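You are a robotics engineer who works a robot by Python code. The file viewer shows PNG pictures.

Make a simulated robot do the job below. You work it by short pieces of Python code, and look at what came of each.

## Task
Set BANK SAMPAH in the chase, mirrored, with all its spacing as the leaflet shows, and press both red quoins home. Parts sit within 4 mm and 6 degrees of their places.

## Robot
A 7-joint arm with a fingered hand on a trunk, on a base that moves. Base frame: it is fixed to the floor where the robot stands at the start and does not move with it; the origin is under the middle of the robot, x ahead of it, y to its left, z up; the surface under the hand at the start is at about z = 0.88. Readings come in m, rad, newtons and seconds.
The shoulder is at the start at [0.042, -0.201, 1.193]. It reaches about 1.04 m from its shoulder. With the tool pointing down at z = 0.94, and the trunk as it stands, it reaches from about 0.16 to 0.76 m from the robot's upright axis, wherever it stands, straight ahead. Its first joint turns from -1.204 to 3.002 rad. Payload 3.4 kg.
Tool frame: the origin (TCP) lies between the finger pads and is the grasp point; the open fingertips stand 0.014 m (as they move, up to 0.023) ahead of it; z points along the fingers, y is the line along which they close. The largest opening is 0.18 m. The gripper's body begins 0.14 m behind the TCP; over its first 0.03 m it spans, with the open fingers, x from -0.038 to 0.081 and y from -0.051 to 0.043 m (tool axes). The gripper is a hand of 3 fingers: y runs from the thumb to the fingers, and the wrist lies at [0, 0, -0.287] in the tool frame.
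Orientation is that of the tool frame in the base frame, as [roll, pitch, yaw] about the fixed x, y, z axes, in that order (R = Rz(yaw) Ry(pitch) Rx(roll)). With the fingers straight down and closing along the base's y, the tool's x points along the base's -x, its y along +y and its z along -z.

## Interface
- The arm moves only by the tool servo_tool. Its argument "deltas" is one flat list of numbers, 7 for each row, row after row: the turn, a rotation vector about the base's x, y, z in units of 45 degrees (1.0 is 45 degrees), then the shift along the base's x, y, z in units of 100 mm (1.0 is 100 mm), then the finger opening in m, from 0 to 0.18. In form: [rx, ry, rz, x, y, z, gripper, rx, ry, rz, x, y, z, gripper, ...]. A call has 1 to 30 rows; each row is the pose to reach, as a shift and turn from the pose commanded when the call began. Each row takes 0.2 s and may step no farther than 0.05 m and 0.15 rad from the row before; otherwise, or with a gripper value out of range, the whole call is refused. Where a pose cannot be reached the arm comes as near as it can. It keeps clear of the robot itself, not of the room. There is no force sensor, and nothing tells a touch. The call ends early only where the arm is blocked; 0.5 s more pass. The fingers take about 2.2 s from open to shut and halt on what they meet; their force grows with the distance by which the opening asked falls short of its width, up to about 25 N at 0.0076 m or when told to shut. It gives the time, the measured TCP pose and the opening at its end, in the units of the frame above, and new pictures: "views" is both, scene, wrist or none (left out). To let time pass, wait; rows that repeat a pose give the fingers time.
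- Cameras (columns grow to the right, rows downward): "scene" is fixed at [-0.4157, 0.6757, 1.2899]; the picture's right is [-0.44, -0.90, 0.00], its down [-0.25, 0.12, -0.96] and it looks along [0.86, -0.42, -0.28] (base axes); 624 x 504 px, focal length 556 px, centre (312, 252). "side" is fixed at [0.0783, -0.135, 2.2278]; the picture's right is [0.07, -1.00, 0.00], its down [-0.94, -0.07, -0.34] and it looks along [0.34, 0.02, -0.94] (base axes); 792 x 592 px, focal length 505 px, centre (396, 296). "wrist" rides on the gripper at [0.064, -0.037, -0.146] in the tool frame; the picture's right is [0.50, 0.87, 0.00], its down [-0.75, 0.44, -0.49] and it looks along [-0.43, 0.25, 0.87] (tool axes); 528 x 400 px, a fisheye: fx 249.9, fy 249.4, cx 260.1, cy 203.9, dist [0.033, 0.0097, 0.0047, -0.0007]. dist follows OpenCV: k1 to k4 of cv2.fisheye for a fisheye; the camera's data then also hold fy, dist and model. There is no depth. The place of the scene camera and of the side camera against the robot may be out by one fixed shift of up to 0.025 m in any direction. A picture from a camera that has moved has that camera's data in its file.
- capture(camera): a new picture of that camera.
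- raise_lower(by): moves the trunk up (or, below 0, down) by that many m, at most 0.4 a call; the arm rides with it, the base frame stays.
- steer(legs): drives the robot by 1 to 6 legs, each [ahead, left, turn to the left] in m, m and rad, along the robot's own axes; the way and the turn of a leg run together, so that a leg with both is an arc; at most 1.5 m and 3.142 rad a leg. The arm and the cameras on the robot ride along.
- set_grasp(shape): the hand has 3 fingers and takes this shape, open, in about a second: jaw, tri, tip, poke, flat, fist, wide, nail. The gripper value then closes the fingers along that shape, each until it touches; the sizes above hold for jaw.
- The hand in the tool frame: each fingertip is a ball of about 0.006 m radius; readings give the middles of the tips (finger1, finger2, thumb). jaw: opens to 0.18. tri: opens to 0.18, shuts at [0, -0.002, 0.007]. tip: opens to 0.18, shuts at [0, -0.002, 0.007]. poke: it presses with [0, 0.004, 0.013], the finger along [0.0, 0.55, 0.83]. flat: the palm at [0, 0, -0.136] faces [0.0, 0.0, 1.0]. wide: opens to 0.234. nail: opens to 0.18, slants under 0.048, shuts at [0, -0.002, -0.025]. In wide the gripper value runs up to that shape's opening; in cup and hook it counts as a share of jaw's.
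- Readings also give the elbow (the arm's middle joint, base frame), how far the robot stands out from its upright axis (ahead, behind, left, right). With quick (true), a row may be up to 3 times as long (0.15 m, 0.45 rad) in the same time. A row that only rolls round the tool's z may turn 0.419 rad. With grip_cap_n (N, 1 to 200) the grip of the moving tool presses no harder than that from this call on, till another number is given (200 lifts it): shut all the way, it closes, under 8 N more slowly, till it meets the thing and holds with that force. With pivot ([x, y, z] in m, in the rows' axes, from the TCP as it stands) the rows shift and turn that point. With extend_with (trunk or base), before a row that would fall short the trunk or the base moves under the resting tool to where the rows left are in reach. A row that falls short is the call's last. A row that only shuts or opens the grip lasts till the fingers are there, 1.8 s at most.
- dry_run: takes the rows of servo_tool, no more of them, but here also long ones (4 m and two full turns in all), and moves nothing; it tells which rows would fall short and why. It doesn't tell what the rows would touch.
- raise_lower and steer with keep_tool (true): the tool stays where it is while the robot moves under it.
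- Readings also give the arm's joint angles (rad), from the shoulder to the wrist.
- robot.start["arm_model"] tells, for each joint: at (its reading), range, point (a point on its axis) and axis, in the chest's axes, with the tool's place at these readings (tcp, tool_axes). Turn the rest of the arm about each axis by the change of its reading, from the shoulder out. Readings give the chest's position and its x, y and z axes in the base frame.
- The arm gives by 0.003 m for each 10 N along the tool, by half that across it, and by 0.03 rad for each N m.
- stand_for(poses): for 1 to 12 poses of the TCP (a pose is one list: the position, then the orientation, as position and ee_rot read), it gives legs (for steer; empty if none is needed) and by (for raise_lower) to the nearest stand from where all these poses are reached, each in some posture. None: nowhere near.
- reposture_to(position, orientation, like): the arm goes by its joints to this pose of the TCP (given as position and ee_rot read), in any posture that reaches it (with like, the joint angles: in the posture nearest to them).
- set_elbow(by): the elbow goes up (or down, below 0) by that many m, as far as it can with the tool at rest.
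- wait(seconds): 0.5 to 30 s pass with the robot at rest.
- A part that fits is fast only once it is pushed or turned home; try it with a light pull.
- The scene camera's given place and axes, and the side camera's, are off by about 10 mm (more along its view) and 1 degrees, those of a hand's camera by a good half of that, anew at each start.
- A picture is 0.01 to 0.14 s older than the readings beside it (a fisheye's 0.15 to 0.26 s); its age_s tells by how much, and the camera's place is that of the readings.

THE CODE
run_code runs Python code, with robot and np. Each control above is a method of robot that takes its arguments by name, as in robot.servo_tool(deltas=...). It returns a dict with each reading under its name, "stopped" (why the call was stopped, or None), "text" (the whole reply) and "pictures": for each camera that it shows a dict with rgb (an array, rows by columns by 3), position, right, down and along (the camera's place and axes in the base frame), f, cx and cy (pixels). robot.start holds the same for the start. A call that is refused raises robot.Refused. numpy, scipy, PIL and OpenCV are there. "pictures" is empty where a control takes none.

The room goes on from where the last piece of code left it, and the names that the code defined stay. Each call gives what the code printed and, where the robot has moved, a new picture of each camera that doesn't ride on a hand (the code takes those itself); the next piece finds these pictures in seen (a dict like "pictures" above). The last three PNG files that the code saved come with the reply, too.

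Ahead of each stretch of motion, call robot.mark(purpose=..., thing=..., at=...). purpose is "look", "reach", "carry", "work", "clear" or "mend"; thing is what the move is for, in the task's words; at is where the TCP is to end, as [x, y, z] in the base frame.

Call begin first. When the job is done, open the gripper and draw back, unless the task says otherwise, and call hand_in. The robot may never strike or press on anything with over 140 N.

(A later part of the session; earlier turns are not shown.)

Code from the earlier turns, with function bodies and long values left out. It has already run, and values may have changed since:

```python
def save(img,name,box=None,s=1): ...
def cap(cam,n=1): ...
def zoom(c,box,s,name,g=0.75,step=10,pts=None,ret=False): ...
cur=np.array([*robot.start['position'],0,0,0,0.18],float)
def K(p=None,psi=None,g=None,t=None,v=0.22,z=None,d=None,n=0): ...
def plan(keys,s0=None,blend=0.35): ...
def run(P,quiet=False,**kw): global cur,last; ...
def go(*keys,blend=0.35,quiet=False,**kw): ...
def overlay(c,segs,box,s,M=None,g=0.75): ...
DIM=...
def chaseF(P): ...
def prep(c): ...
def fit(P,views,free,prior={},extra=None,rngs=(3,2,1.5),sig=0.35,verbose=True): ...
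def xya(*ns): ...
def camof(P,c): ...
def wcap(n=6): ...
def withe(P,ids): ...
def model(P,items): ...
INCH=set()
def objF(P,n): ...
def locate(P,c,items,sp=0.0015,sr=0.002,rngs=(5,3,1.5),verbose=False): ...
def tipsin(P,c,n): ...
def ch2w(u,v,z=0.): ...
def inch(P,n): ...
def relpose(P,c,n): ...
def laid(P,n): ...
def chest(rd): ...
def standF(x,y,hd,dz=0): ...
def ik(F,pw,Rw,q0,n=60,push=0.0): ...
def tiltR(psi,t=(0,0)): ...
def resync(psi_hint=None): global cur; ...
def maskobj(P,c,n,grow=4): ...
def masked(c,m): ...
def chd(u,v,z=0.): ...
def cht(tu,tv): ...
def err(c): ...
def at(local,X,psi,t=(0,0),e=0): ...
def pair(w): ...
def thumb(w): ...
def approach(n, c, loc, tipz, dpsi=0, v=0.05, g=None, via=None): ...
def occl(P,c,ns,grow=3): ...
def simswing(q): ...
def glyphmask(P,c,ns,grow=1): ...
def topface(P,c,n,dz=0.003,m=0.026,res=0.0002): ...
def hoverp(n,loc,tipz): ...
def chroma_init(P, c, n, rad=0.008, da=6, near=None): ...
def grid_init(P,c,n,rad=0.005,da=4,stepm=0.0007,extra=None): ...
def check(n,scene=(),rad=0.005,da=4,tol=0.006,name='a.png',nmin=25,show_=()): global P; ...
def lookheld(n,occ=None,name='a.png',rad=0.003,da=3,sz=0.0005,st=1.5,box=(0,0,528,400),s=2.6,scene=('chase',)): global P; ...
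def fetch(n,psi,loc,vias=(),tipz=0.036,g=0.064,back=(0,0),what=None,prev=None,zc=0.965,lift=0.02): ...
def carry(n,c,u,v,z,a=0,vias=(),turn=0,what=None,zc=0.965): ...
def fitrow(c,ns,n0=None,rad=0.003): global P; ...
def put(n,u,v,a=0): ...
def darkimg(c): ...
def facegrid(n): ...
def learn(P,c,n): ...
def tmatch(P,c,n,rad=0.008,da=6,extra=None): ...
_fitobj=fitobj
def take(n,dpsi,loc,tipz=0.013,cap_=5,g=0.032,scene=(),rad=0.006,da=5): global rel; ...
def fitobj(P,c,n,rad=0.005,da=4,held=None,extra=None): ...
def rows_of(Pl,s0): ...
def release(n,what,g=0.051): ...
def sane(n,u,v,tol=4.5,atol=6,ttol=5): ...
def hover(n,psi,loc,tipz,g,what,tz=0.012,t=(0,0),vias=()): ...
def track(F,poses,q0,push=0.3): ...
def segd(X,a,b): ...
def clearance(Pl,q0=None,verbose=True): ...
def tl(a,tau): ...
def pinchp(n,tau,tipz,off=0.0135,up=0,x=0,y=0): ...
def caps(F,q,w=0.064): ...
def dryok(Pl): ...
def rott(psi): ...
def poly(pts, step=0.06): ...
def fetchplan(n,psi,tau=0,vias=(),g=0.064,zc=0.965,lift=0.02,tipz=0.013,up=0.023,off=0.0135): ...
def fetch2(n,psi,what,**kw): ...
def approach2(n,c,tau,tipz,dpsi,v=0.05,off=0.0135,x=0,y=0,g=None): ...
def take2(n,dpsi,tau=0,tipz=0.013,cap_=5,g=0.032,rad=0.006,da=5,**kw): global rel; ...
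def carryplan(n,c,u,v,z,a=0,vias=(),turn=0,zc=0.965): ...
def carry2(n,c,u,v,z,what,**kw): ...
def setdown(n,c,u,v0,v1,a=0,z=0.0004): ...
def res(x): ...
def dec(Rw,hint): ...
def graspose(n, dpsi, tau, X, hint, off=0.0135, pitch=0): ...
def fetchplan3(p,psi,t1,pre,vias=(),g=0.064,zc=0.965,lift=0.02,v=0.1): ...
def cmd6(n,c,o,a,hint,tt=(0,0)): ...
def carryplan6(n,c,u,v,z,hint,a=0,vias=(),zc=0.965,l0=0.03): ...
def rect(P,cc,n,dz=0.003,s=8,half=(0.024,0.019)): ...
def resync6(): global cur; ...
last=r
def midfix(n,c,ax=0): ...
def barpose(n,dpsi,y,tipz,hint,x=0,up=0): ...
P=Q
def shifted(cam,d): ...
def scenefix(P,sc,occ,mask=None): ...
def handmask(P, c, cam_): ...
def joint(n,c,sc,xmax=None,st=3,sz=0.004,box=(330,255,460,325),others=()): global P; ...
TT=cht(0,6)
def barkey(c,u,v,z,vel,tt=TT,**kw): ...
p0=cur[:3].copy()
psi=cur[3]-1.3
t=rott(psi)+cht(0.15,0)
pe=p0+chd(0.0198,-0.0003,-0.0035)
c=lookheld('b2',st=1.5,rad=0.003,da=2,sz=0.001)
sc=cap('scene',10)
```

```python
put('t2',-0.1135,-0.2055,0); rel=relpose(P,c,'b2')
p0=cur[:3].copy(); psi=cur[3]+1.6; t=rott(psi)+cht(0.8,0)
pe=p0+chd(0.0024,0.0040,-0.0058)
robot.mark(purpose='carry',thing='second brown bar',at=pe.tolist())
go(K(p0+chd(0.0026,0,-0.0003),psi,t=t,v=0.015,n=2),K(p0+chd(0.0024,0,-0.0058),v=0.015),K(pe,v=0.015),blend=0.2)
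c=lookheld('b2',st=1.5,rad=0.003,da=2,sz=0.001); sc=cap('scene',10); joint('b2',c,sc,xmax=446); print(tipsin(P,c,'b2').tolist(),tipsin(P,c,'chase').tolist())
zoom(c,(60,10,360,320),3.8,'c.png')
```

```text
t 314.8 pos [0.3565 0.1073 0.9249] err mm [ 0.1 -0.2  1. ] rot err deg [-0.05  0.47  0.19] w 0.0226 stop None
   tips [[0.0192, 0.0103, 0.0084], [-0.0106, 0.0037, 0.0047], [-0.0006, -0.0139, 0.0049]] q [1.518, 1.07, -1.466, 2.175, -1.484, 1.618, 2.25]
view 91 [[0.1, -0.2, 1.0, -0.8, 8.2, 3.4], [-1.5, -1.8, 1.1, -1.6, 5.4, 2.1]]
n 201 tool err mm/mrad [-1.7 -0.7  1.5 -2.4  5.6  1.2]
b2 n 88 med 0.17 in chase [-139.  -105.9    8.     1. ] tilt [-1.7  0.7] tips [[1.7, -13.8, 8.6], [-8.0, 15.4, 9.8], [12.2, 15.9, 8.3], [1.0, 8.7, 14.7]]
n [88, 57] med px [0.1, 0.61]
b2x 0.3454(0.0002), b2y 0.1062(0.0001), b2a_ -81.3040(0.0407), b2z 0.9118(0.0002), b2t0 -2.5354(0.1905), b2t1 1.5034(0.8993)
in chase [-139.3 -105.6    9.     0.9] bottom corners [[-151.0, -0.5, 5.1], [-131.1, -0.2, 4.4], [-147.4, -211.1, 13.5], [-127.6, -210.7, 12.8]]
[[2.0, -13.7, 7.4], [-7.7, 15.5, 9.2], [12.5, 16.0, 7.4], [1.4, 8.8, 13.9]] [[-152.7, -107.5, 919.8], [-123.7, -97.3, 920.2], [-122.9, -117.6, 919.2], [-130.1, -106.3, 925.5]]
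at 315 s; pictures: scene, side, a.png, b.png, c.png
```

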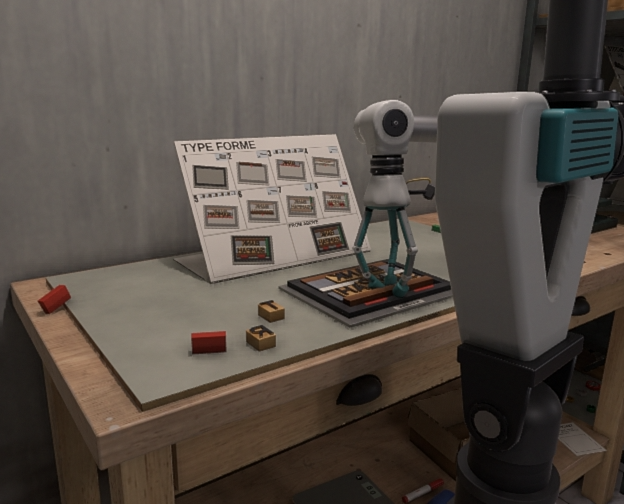

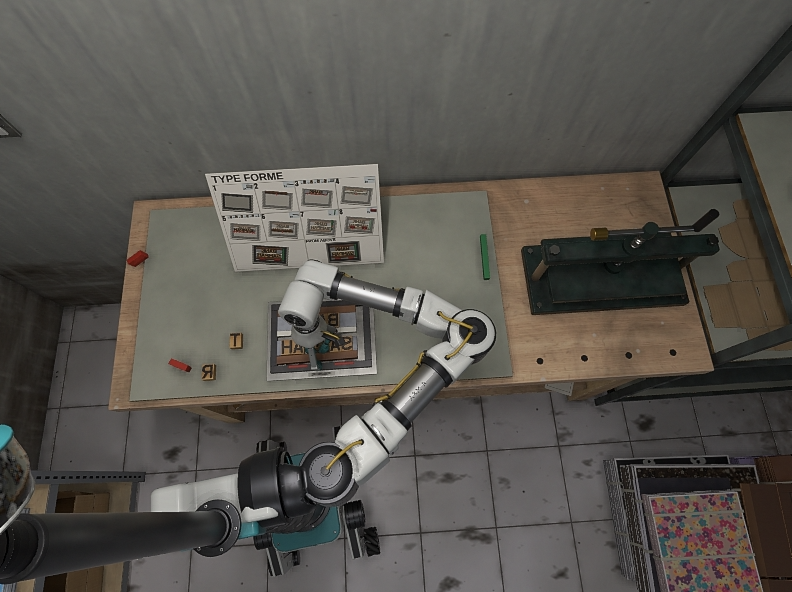

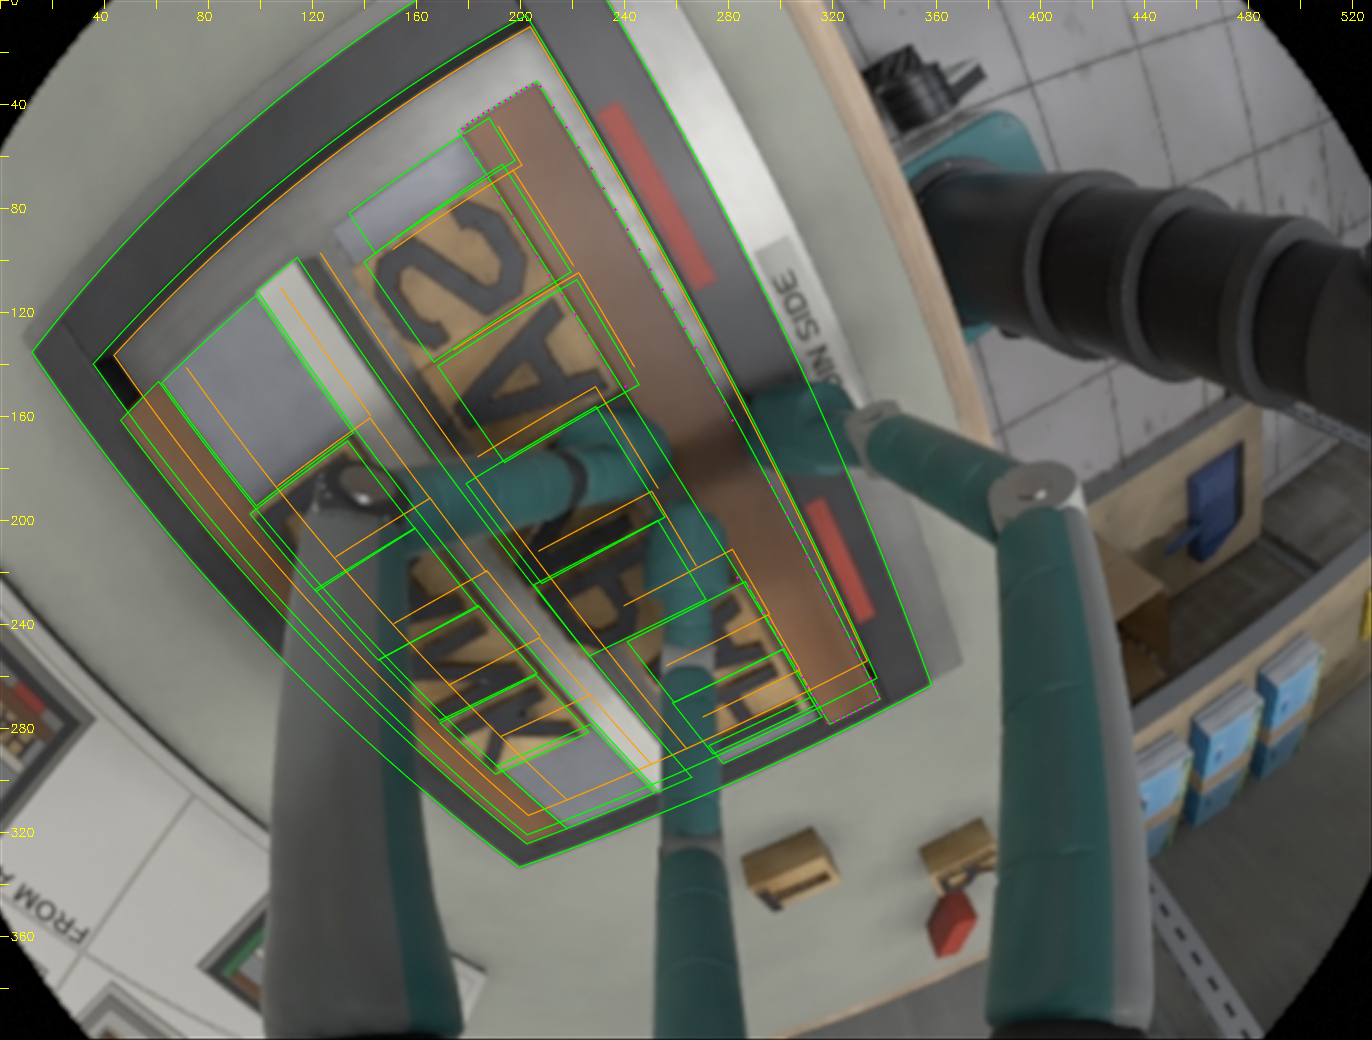

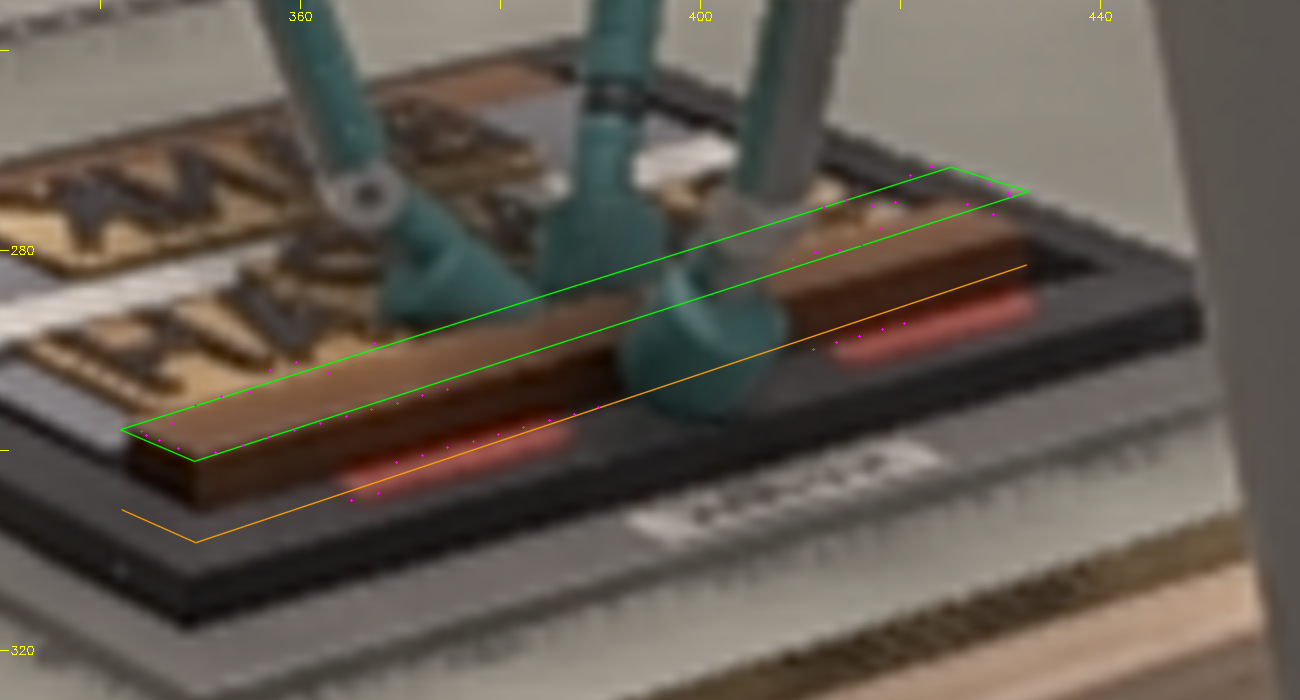

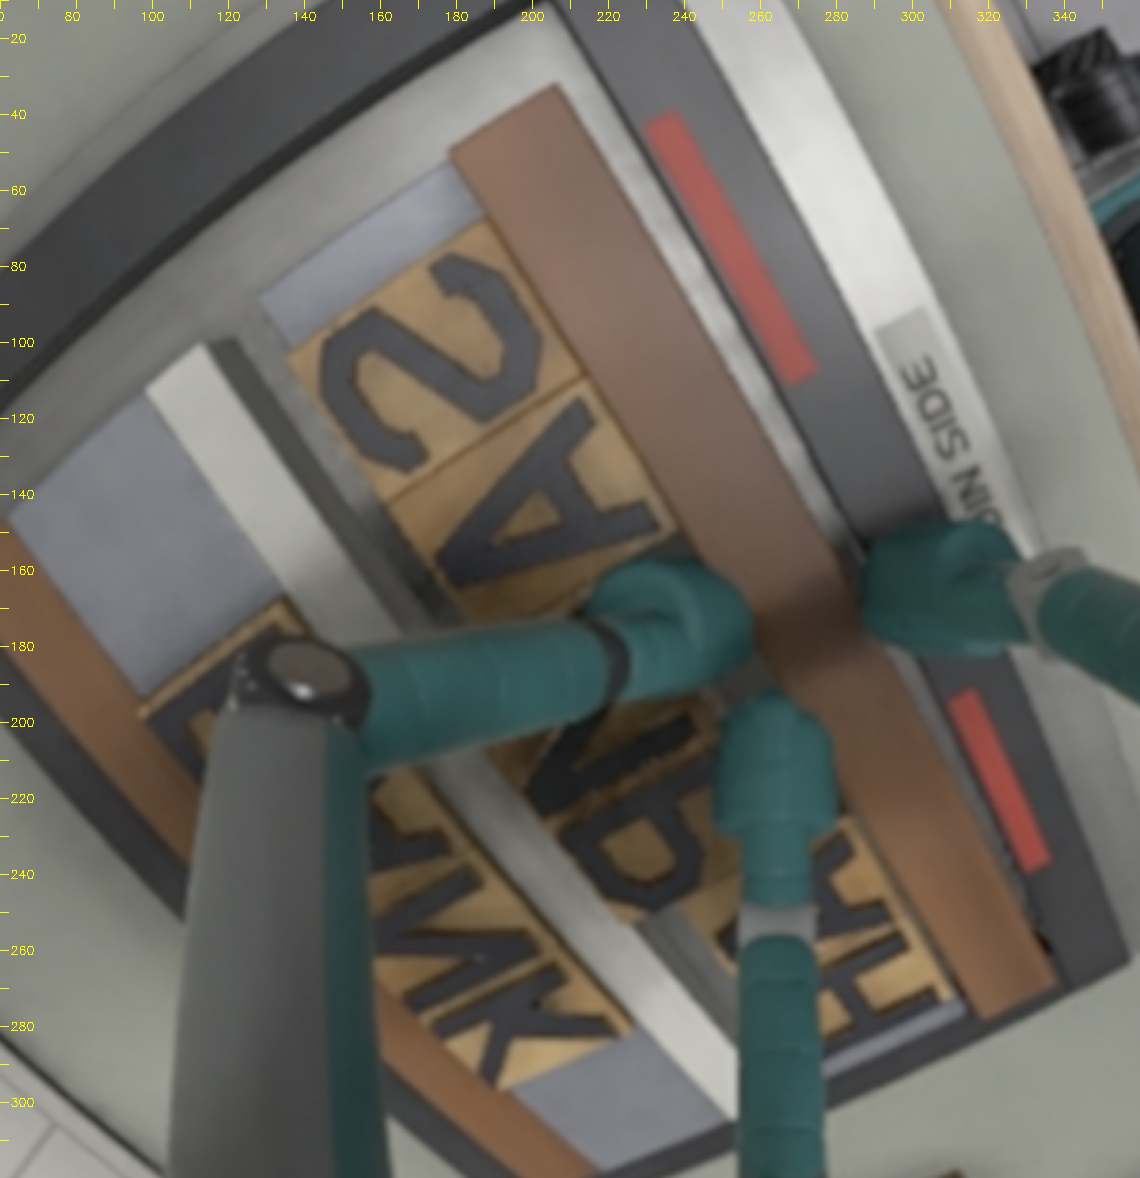

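```python
def joint(n,c,sc,xmax=None,st=3,sz=0.004,box=(330,255,460,325),others=()):
    global P
    prep(sc); mk=handmask(P,c,sc)
    if xmax: mk[:,xmax:]=1
    free=xya(n)+[n+'z',n+'t0',n+'t1']
    for k in ('z','t0','t1'): P.setdefault(n+k,objF(P,n)[1][2] if k=='z' else 0.)
    pri={n+'z':(P[n+'z'],sz),n+'t0':(P[n+'t0'],st),n+'t1':(P[n+'t1'],st)}
    Q,Ms=fit(P,[(c,[n,'chase']),(masked(sc,mk),[n,'chase'])],free,pri,rngs=(1.5,1.25,1.25),sig=0.4,verbose=True); P=Q
    R,o=objF(P,n); Rc,oc=chaseF(P); a,b,h=[P[k] for k in DIM[n]]
    print('in chase',inch(P,n),'bottom corners',np.round(((np.array([[sx*a/2,sy*b/2,0] for sx in(-1,1) for sy in(-1,1)])@R.T+o-oc)@Rc-[0,0,P['zf']])*1e3,1).tolist())
    save(overlay(camof(P,sc),model(P,[n]+list(others))[0],box,10,Ms[1]),'b.png')
put('b2',-0.139,-0.106,-90+1); P['b2z']=P['zf']+0.005; P['b2t0']=0; P['b2t1']=1.5
joint('b2',c,sc,xmax=446); print(tipsin(P,c,'b2').tolist(),tipsin(P,c,'chase').tolist())
save(overlay(camof(P,c),model(P,['b2'])[0],(120,10,400,300),4),'a.png')
```

```text
n [316, 313] med px [0.11, 0.17]
b2x 0.3459(0.0002), b2y 0.1054(0.0001), b2a_ -81.2795(0.0399), b2z 0.9087(0.0001), b2t0 -0.0979(0.1533), b2t1 0.0266(0.8252)
in chase [-138.9 -106.5    5.8    1. ] bottom corners [[-150.6, -1.3, 5.7], [-130.7, -1.0, 5.6], [-147.0, -212.0, 6.0], [-127.2, -211.7, 6.0]]
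[[0.8, -13.8, 11.1], [-8.9, 15.4, 11.5], [11.3, 15.8, 10.5], [-0.0, 8.8, 16.8]] [[-152.7, -107.5, 919.8], [-123.7, -97.3, 920.2], [-122.9, -117.6, 919.2], [-130.1, -106.3, 925.5]]
at 315 s; pictures: b.png, a.png
```

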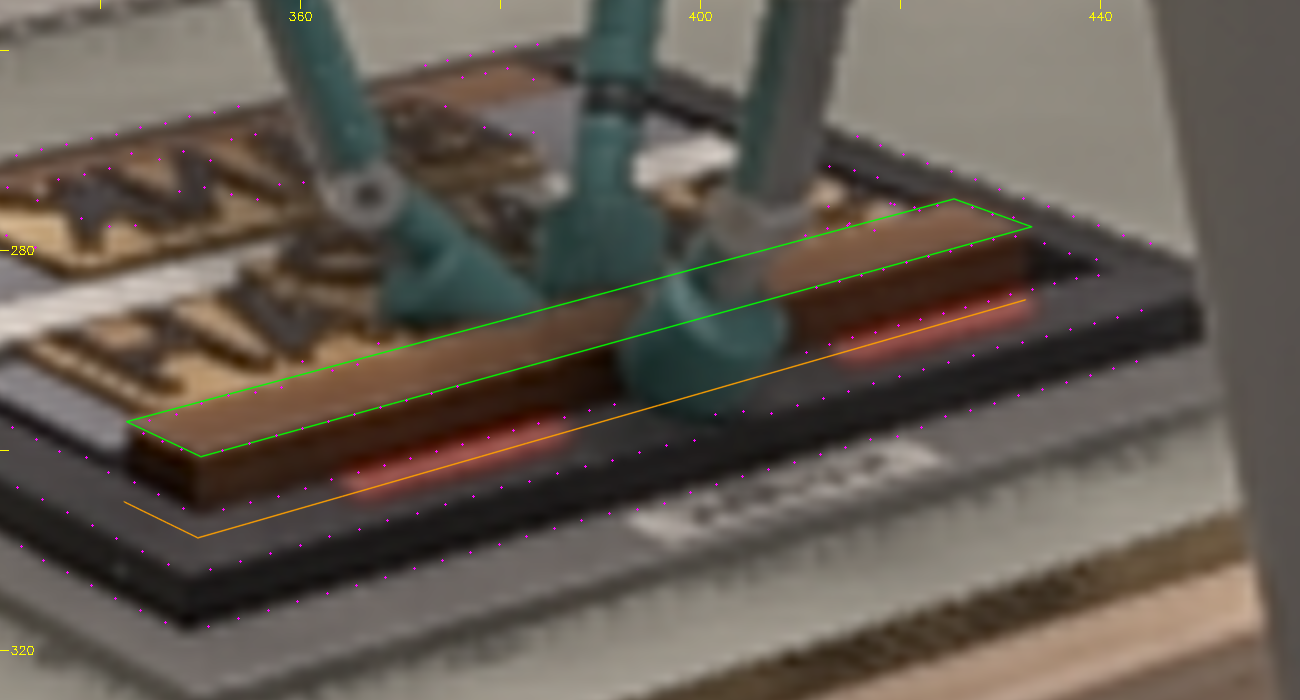

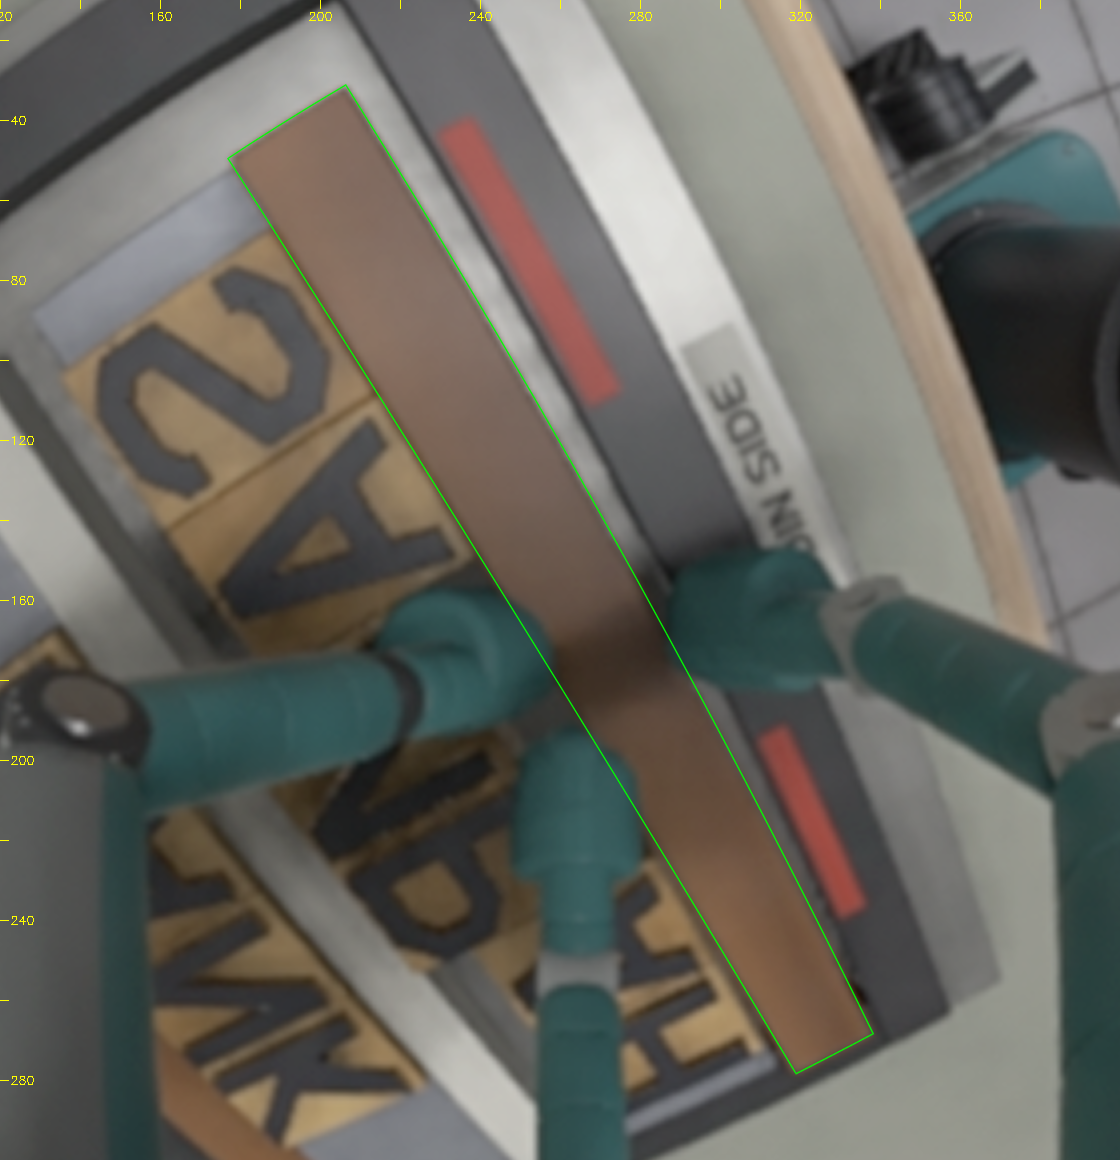

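```python
p0=cur[:3].copy()
go(K(p0+chd(0,0.002,0),v=0.015),K(p0+chd(-0.003,0.002,0.0004),g=0.034,n=3),blend=0.2)
laid(P,'b2')
c=wcap(); P=withe(P,[c['id']]); P=locate(P,occl(P,c,list(INCH),4),['chase'])
Q,M,med=_fitobj(P,c,'b2',0.004,2); print(len(M),med,inch(Q,'b2'),tipsin(Q,c,'chase').tolist()); P=Q
sc=cap('scene',10); save(overlay(camof(P,sc),model(P,['b2'])[0],(330,255,460,325),10),'b.png')
save(overlay(camof(P,c),model(P,['b2'])[0],(60,10,360,320),3.8,M),'a.png')
```

```text
t 316.6 pos [0.3538 0.1104 0.9258] err mm [0.7 1.3 1.5] rot err deg [-0.05  0.47  0.19] w 0.0326 stop None
   tips [[0.0222, 0.013, 0.0087], [-0.015, 0.0059, 0.0052], [0.0004, -0.0183, 0.0054]] q [1.517, 1.063, -1.466, 2.182, -1.484, 1.618, 2.264]
view 92 [[0.7, 1.3, 1.5, -0.8, 8.2, 3.4], [-1.4, 0.1, 0.5, -2.3, 4.2, 4.2]]
n 204 tool err mm/mrad [-1.5  1.7  1.4 -2.1  5.3  1.2]
90 0.17706050600757822 [-140.4 -105.4    0.     0.4] [[-159.1, -102.5, 920.3], [-123.6, -88.8, 919.8], [-123.9, -117.4, 918.7], [-132.5, -101.9, 925.7]]
at 317 s; pictures: scene, side, b.png, a.png
```

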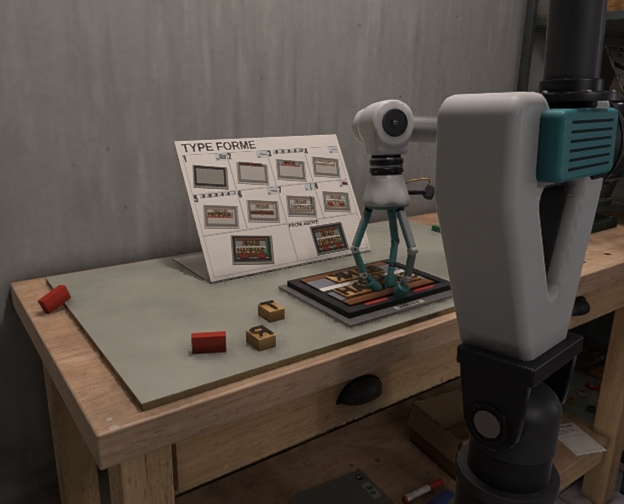

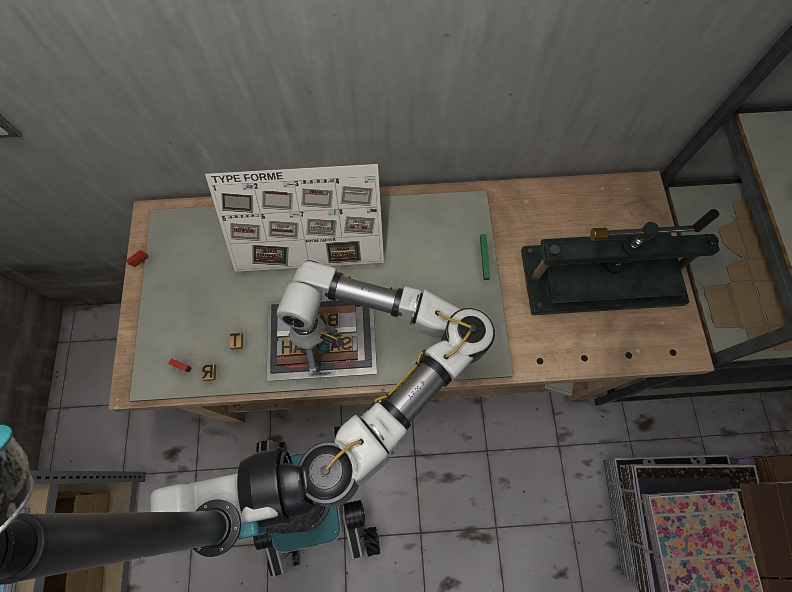

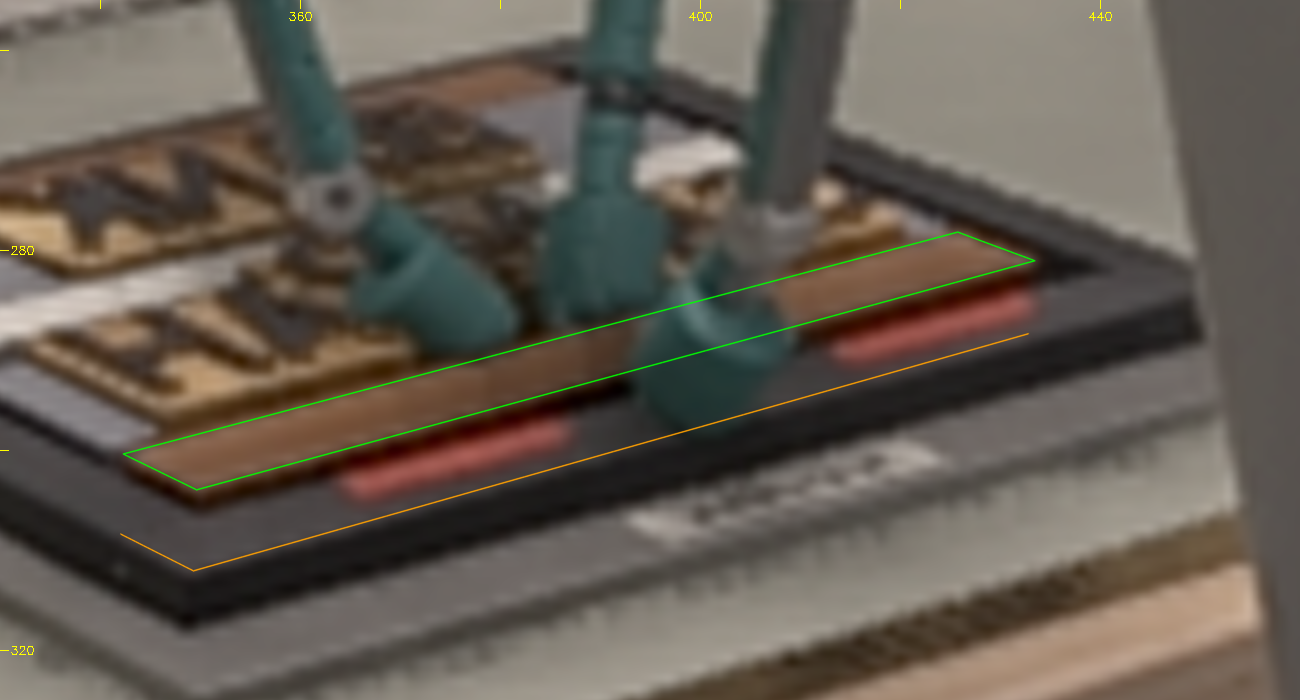

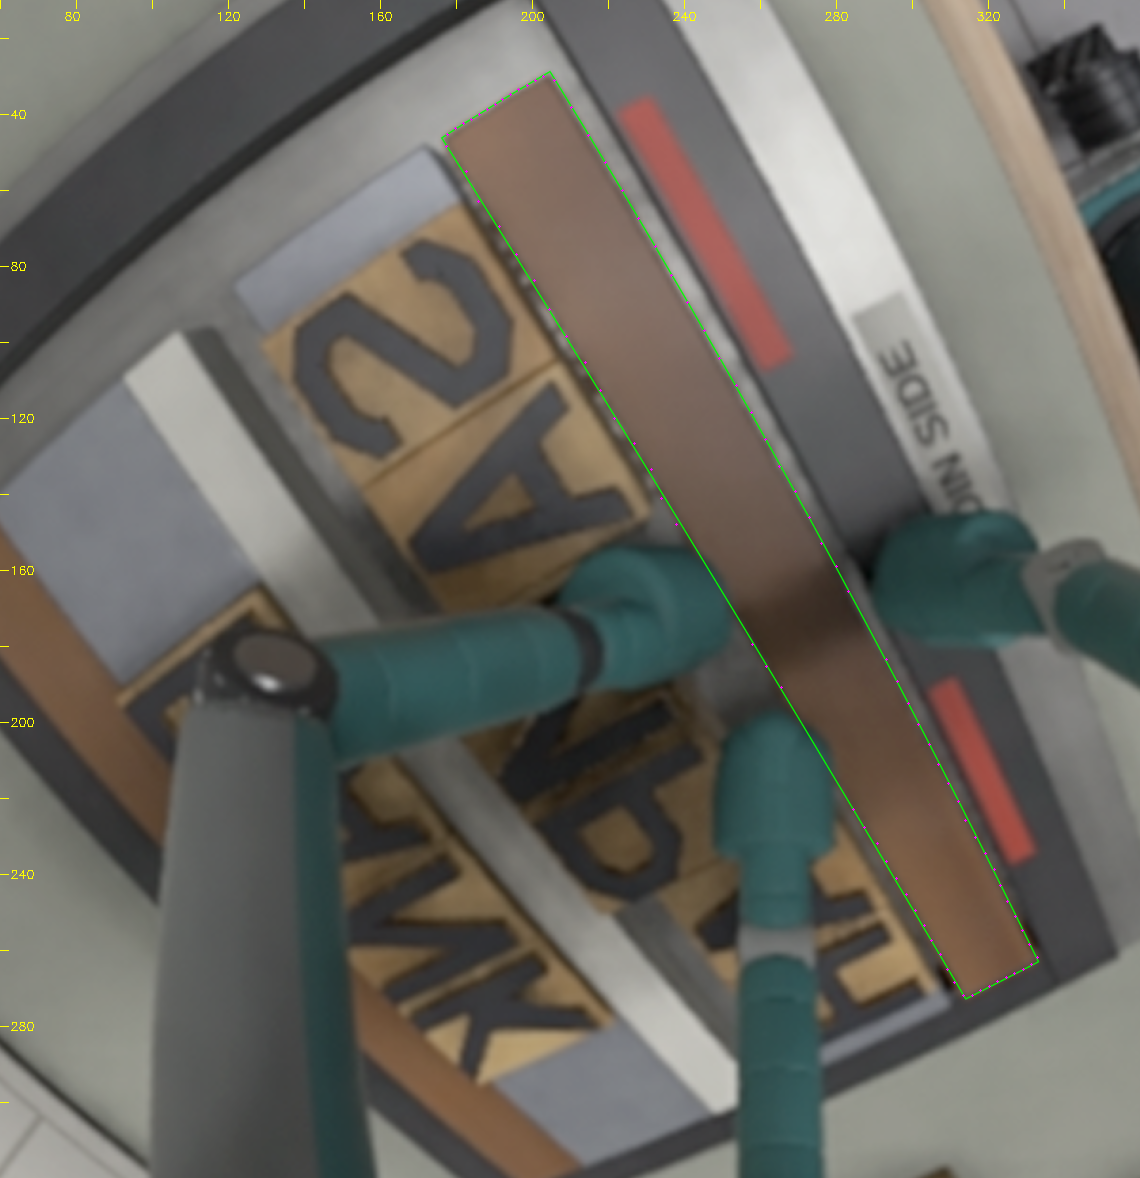

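```python
def f1(w): r=w/2+0.006; return [r*0.866,r*0.5,0.0074]
e=err(c); psi=cur[3]
def fkey(u,v,z,tilt,w,vel,fn=f1,**kw):
    t=cht(0,tilt); return K(at(fn(w),ch2w(u*1e-3,v*1e-3,z*1e-3),psi,t,e),psi,t=t,g=w,v=vel,**kw)
ks=[fkey(-158.0,-103.5,19.5,-5,0.034,0.05),fkey(-158.5,-104.5,20.5,-16,0.036,0.05),fkey(-158.5,-105,18.5,-18,0.075,0.05),fkey(-149,-105,17,-18,0.075,0.025),fkey(-142,-105,12.5,-18,0.075,0.02),fkey(-137.3,-105,11.5,-18,0.075,0.015)]
Pl=plan(ks,blend=0.2); dryok(Pl); clearance(Pl)
robot.mark(purpose='work',thing='second brown bar, pushed up against row 2',at=Pl[-1,:3].tolist()); run(Pl)
c=wcap(); P=withe(P,[c['id']]); 
put('b2',-0.124,-0.1054,-90)
for n in ('t1','H','A1','Pp','M','A3','S','t2'): put(n,-0.094,inch(P,n)[1]*1e-3,0)
put('wh',-0.067,-0.1054,90)
P=locate(P,occl(P,c,list(INCH),4),['chase'])
Q,M,med=_fitobj(P,c,'b2',0.004,2); print(len(M),med,inch(Q,'b2'),tipsin(Q,c,'chase').tolist()); P=Q
save(overlay(camof(P,c),model(P,list(INCH)+['chase'])[0],(0,0,528,400),2.6,M),'a.png'); zoom(c,(40,10,360,340),3.6,'b.png')
```

```text
leaflet clearance 0.192 fing row 11 of 12; joint margin 0.00; end q [ 1.58  1.09 -1.46  2.44 -1.85  1.6   2.48] elbow [ 0.35 -0.25  1.2 ]
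t 319.6 pos [0.388  0.112  0.9377] err mm [ 0.7 -0.2  4.2] rot err deg [ 0.    0.61 -0.08] w 0.0722 stop None
   tips [[0.0307, 0.0165, 0.0053], [-0.0377, 0.0223, 0.0073], [0.0002, -0.0446, 0.0066]] q [1.614, 1.073, -1.464, 2.429, -1.81, 1.614, 2.487]
view 93 [[0.7, -0.2, 4.2, 0.0, 10.6, -1.3], [-0.5, -0.7, 6.8, -2.6, 16.1, 0.8]]
n 175 tool err mm/mrad [ 0.3  0.7  6.1 -2.5 11.6 -2.1]
54 0.5489154426151273 [-128.2 -105.8    0.    -2.2] [[-128.2, -107.0, 924.1], [-75.1, -65.9, 938.5], [-72.3, -142.7, 940.3], [-96.6, -104.7, 939.5]]
at 320 s; pictures: scene, side, a.png, b.png
```

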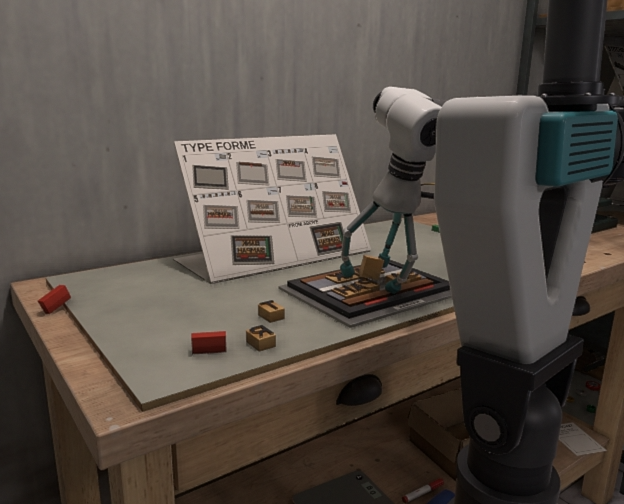

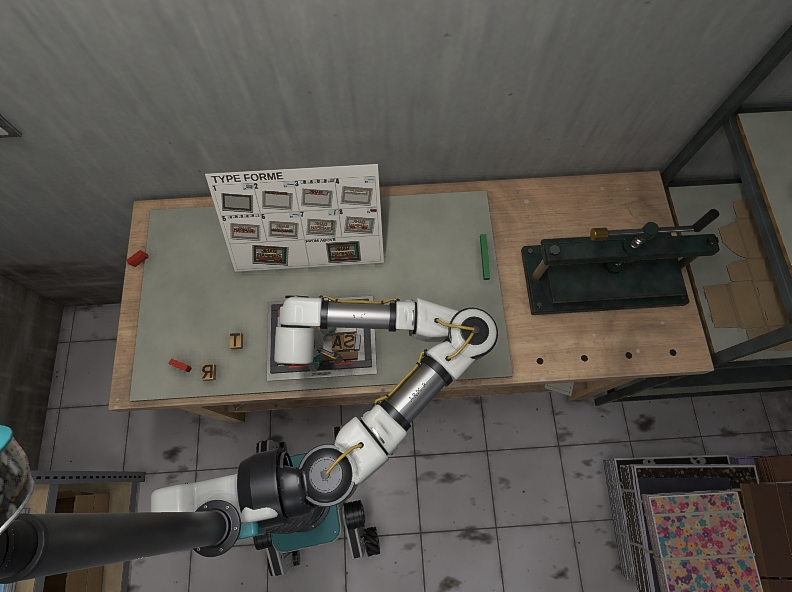

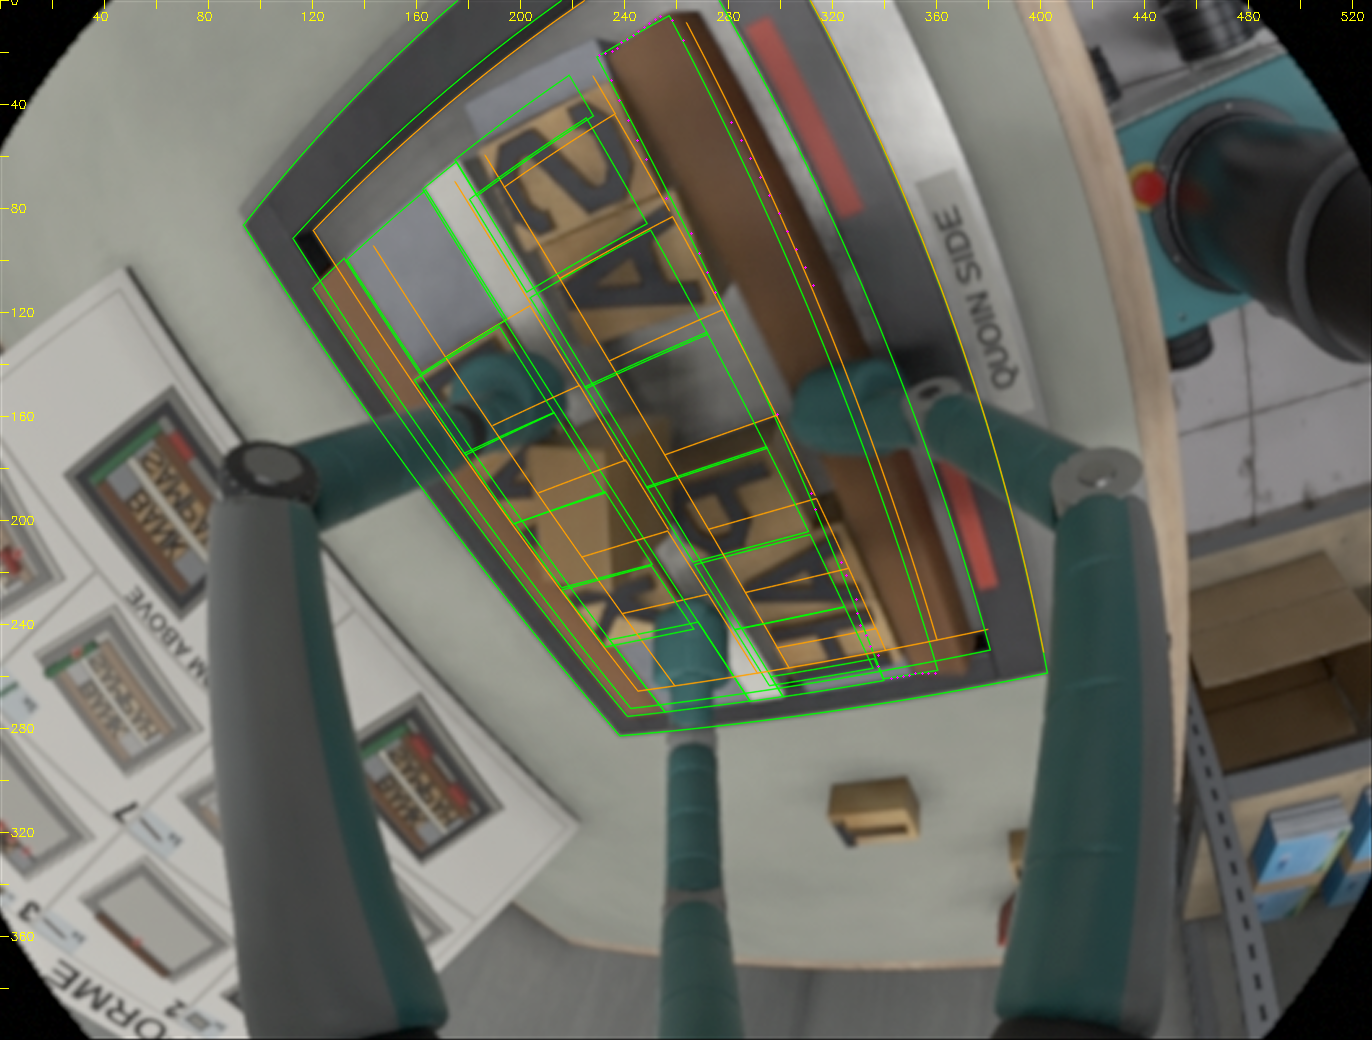

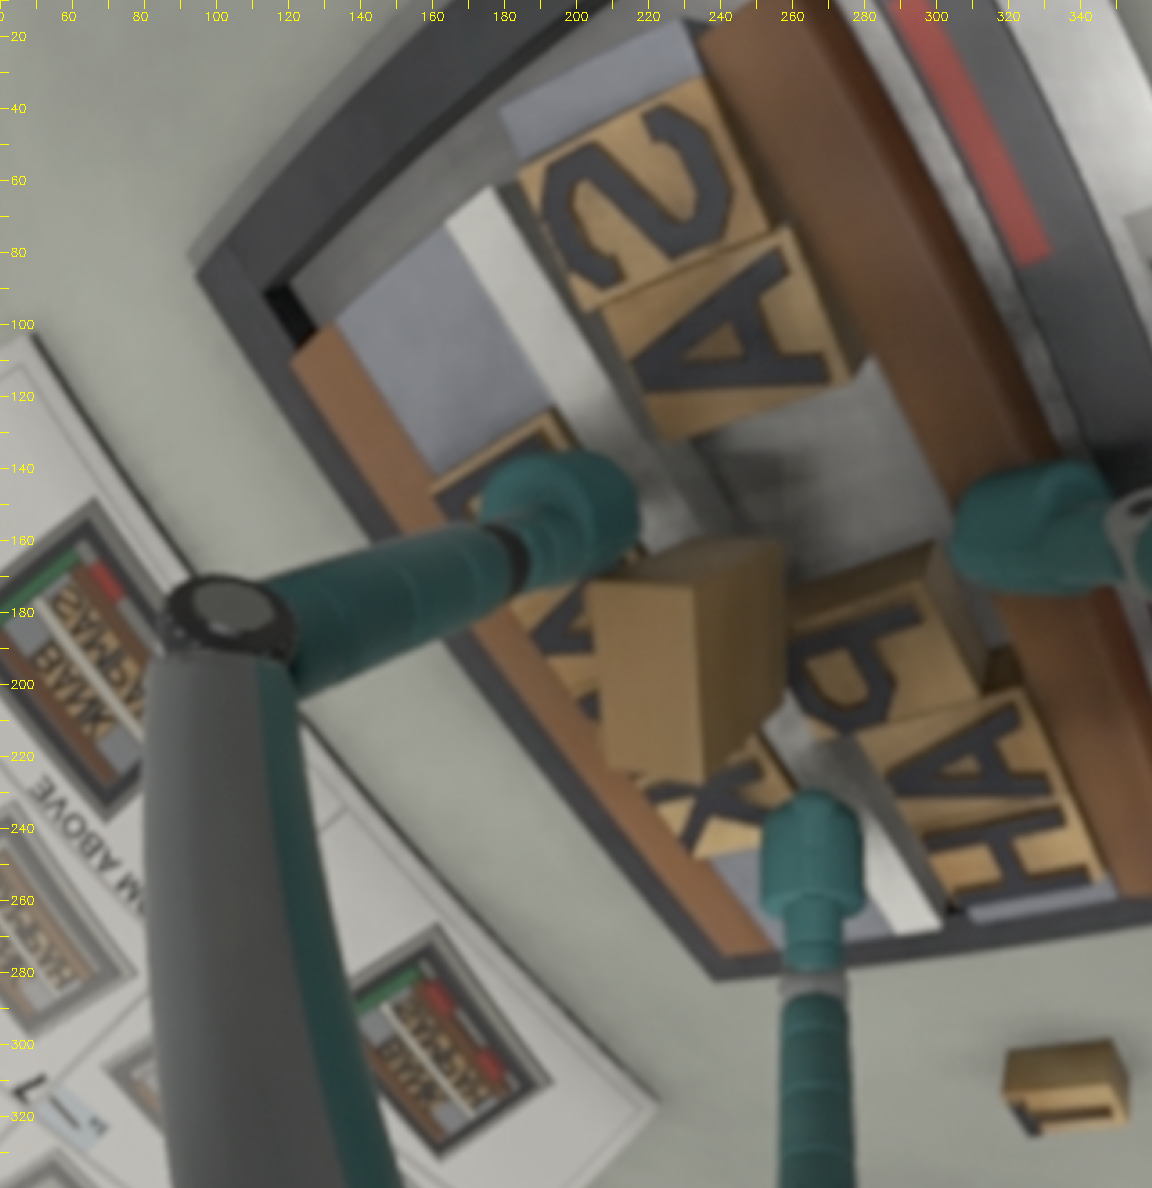

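```python
cX=c
sc=cap('scene',12); sd=cap('side',12)
zoom(sc,(320,235,450,320),10,'a.png'); zoom(sd,(290,300,385,380),12,'b.png'); zoom(c,(160,110,340,270),7,'c.png',g=0.6)
print(last['text'])
```

```text
time_s: 319.6
position: [0.388, 0.112, 0.9377]
ee_rot: [-2.978, 0.257, -2.427]
grip_width: 0.0722
shape: jaw
fingertips: [[0.0307, 0.0165, 0.0053], [-0.0377, 0.0223, 0.0073], [0.0002, -0.0446, 0.0066]]
joint angles: [1.614, 1.073, -1.464, 2.429, -1.81, 1.614, 2.487]
elbow: [0.3533, -0.2461, 1.2075]
joints allow a turn about the tool's z of: [0.524, -5.585]
trunk travel left (down, up): [-0.319, 0.224]
robot x, y, heading: [-0.0304, 0.1893, 0.273]
stands out: [0.421, 0.271, 0.255, 0.598]
chest position: [-0.008, 0.1905, 1.2093]
chest axes: [[0.9617, 0.2672, -0.0607], [-0.2674, 0.9636, 0.004], [0.0595, 0.0124, 0.9982]]
at 320 s; pictures: a.png, b.png, c.png
```

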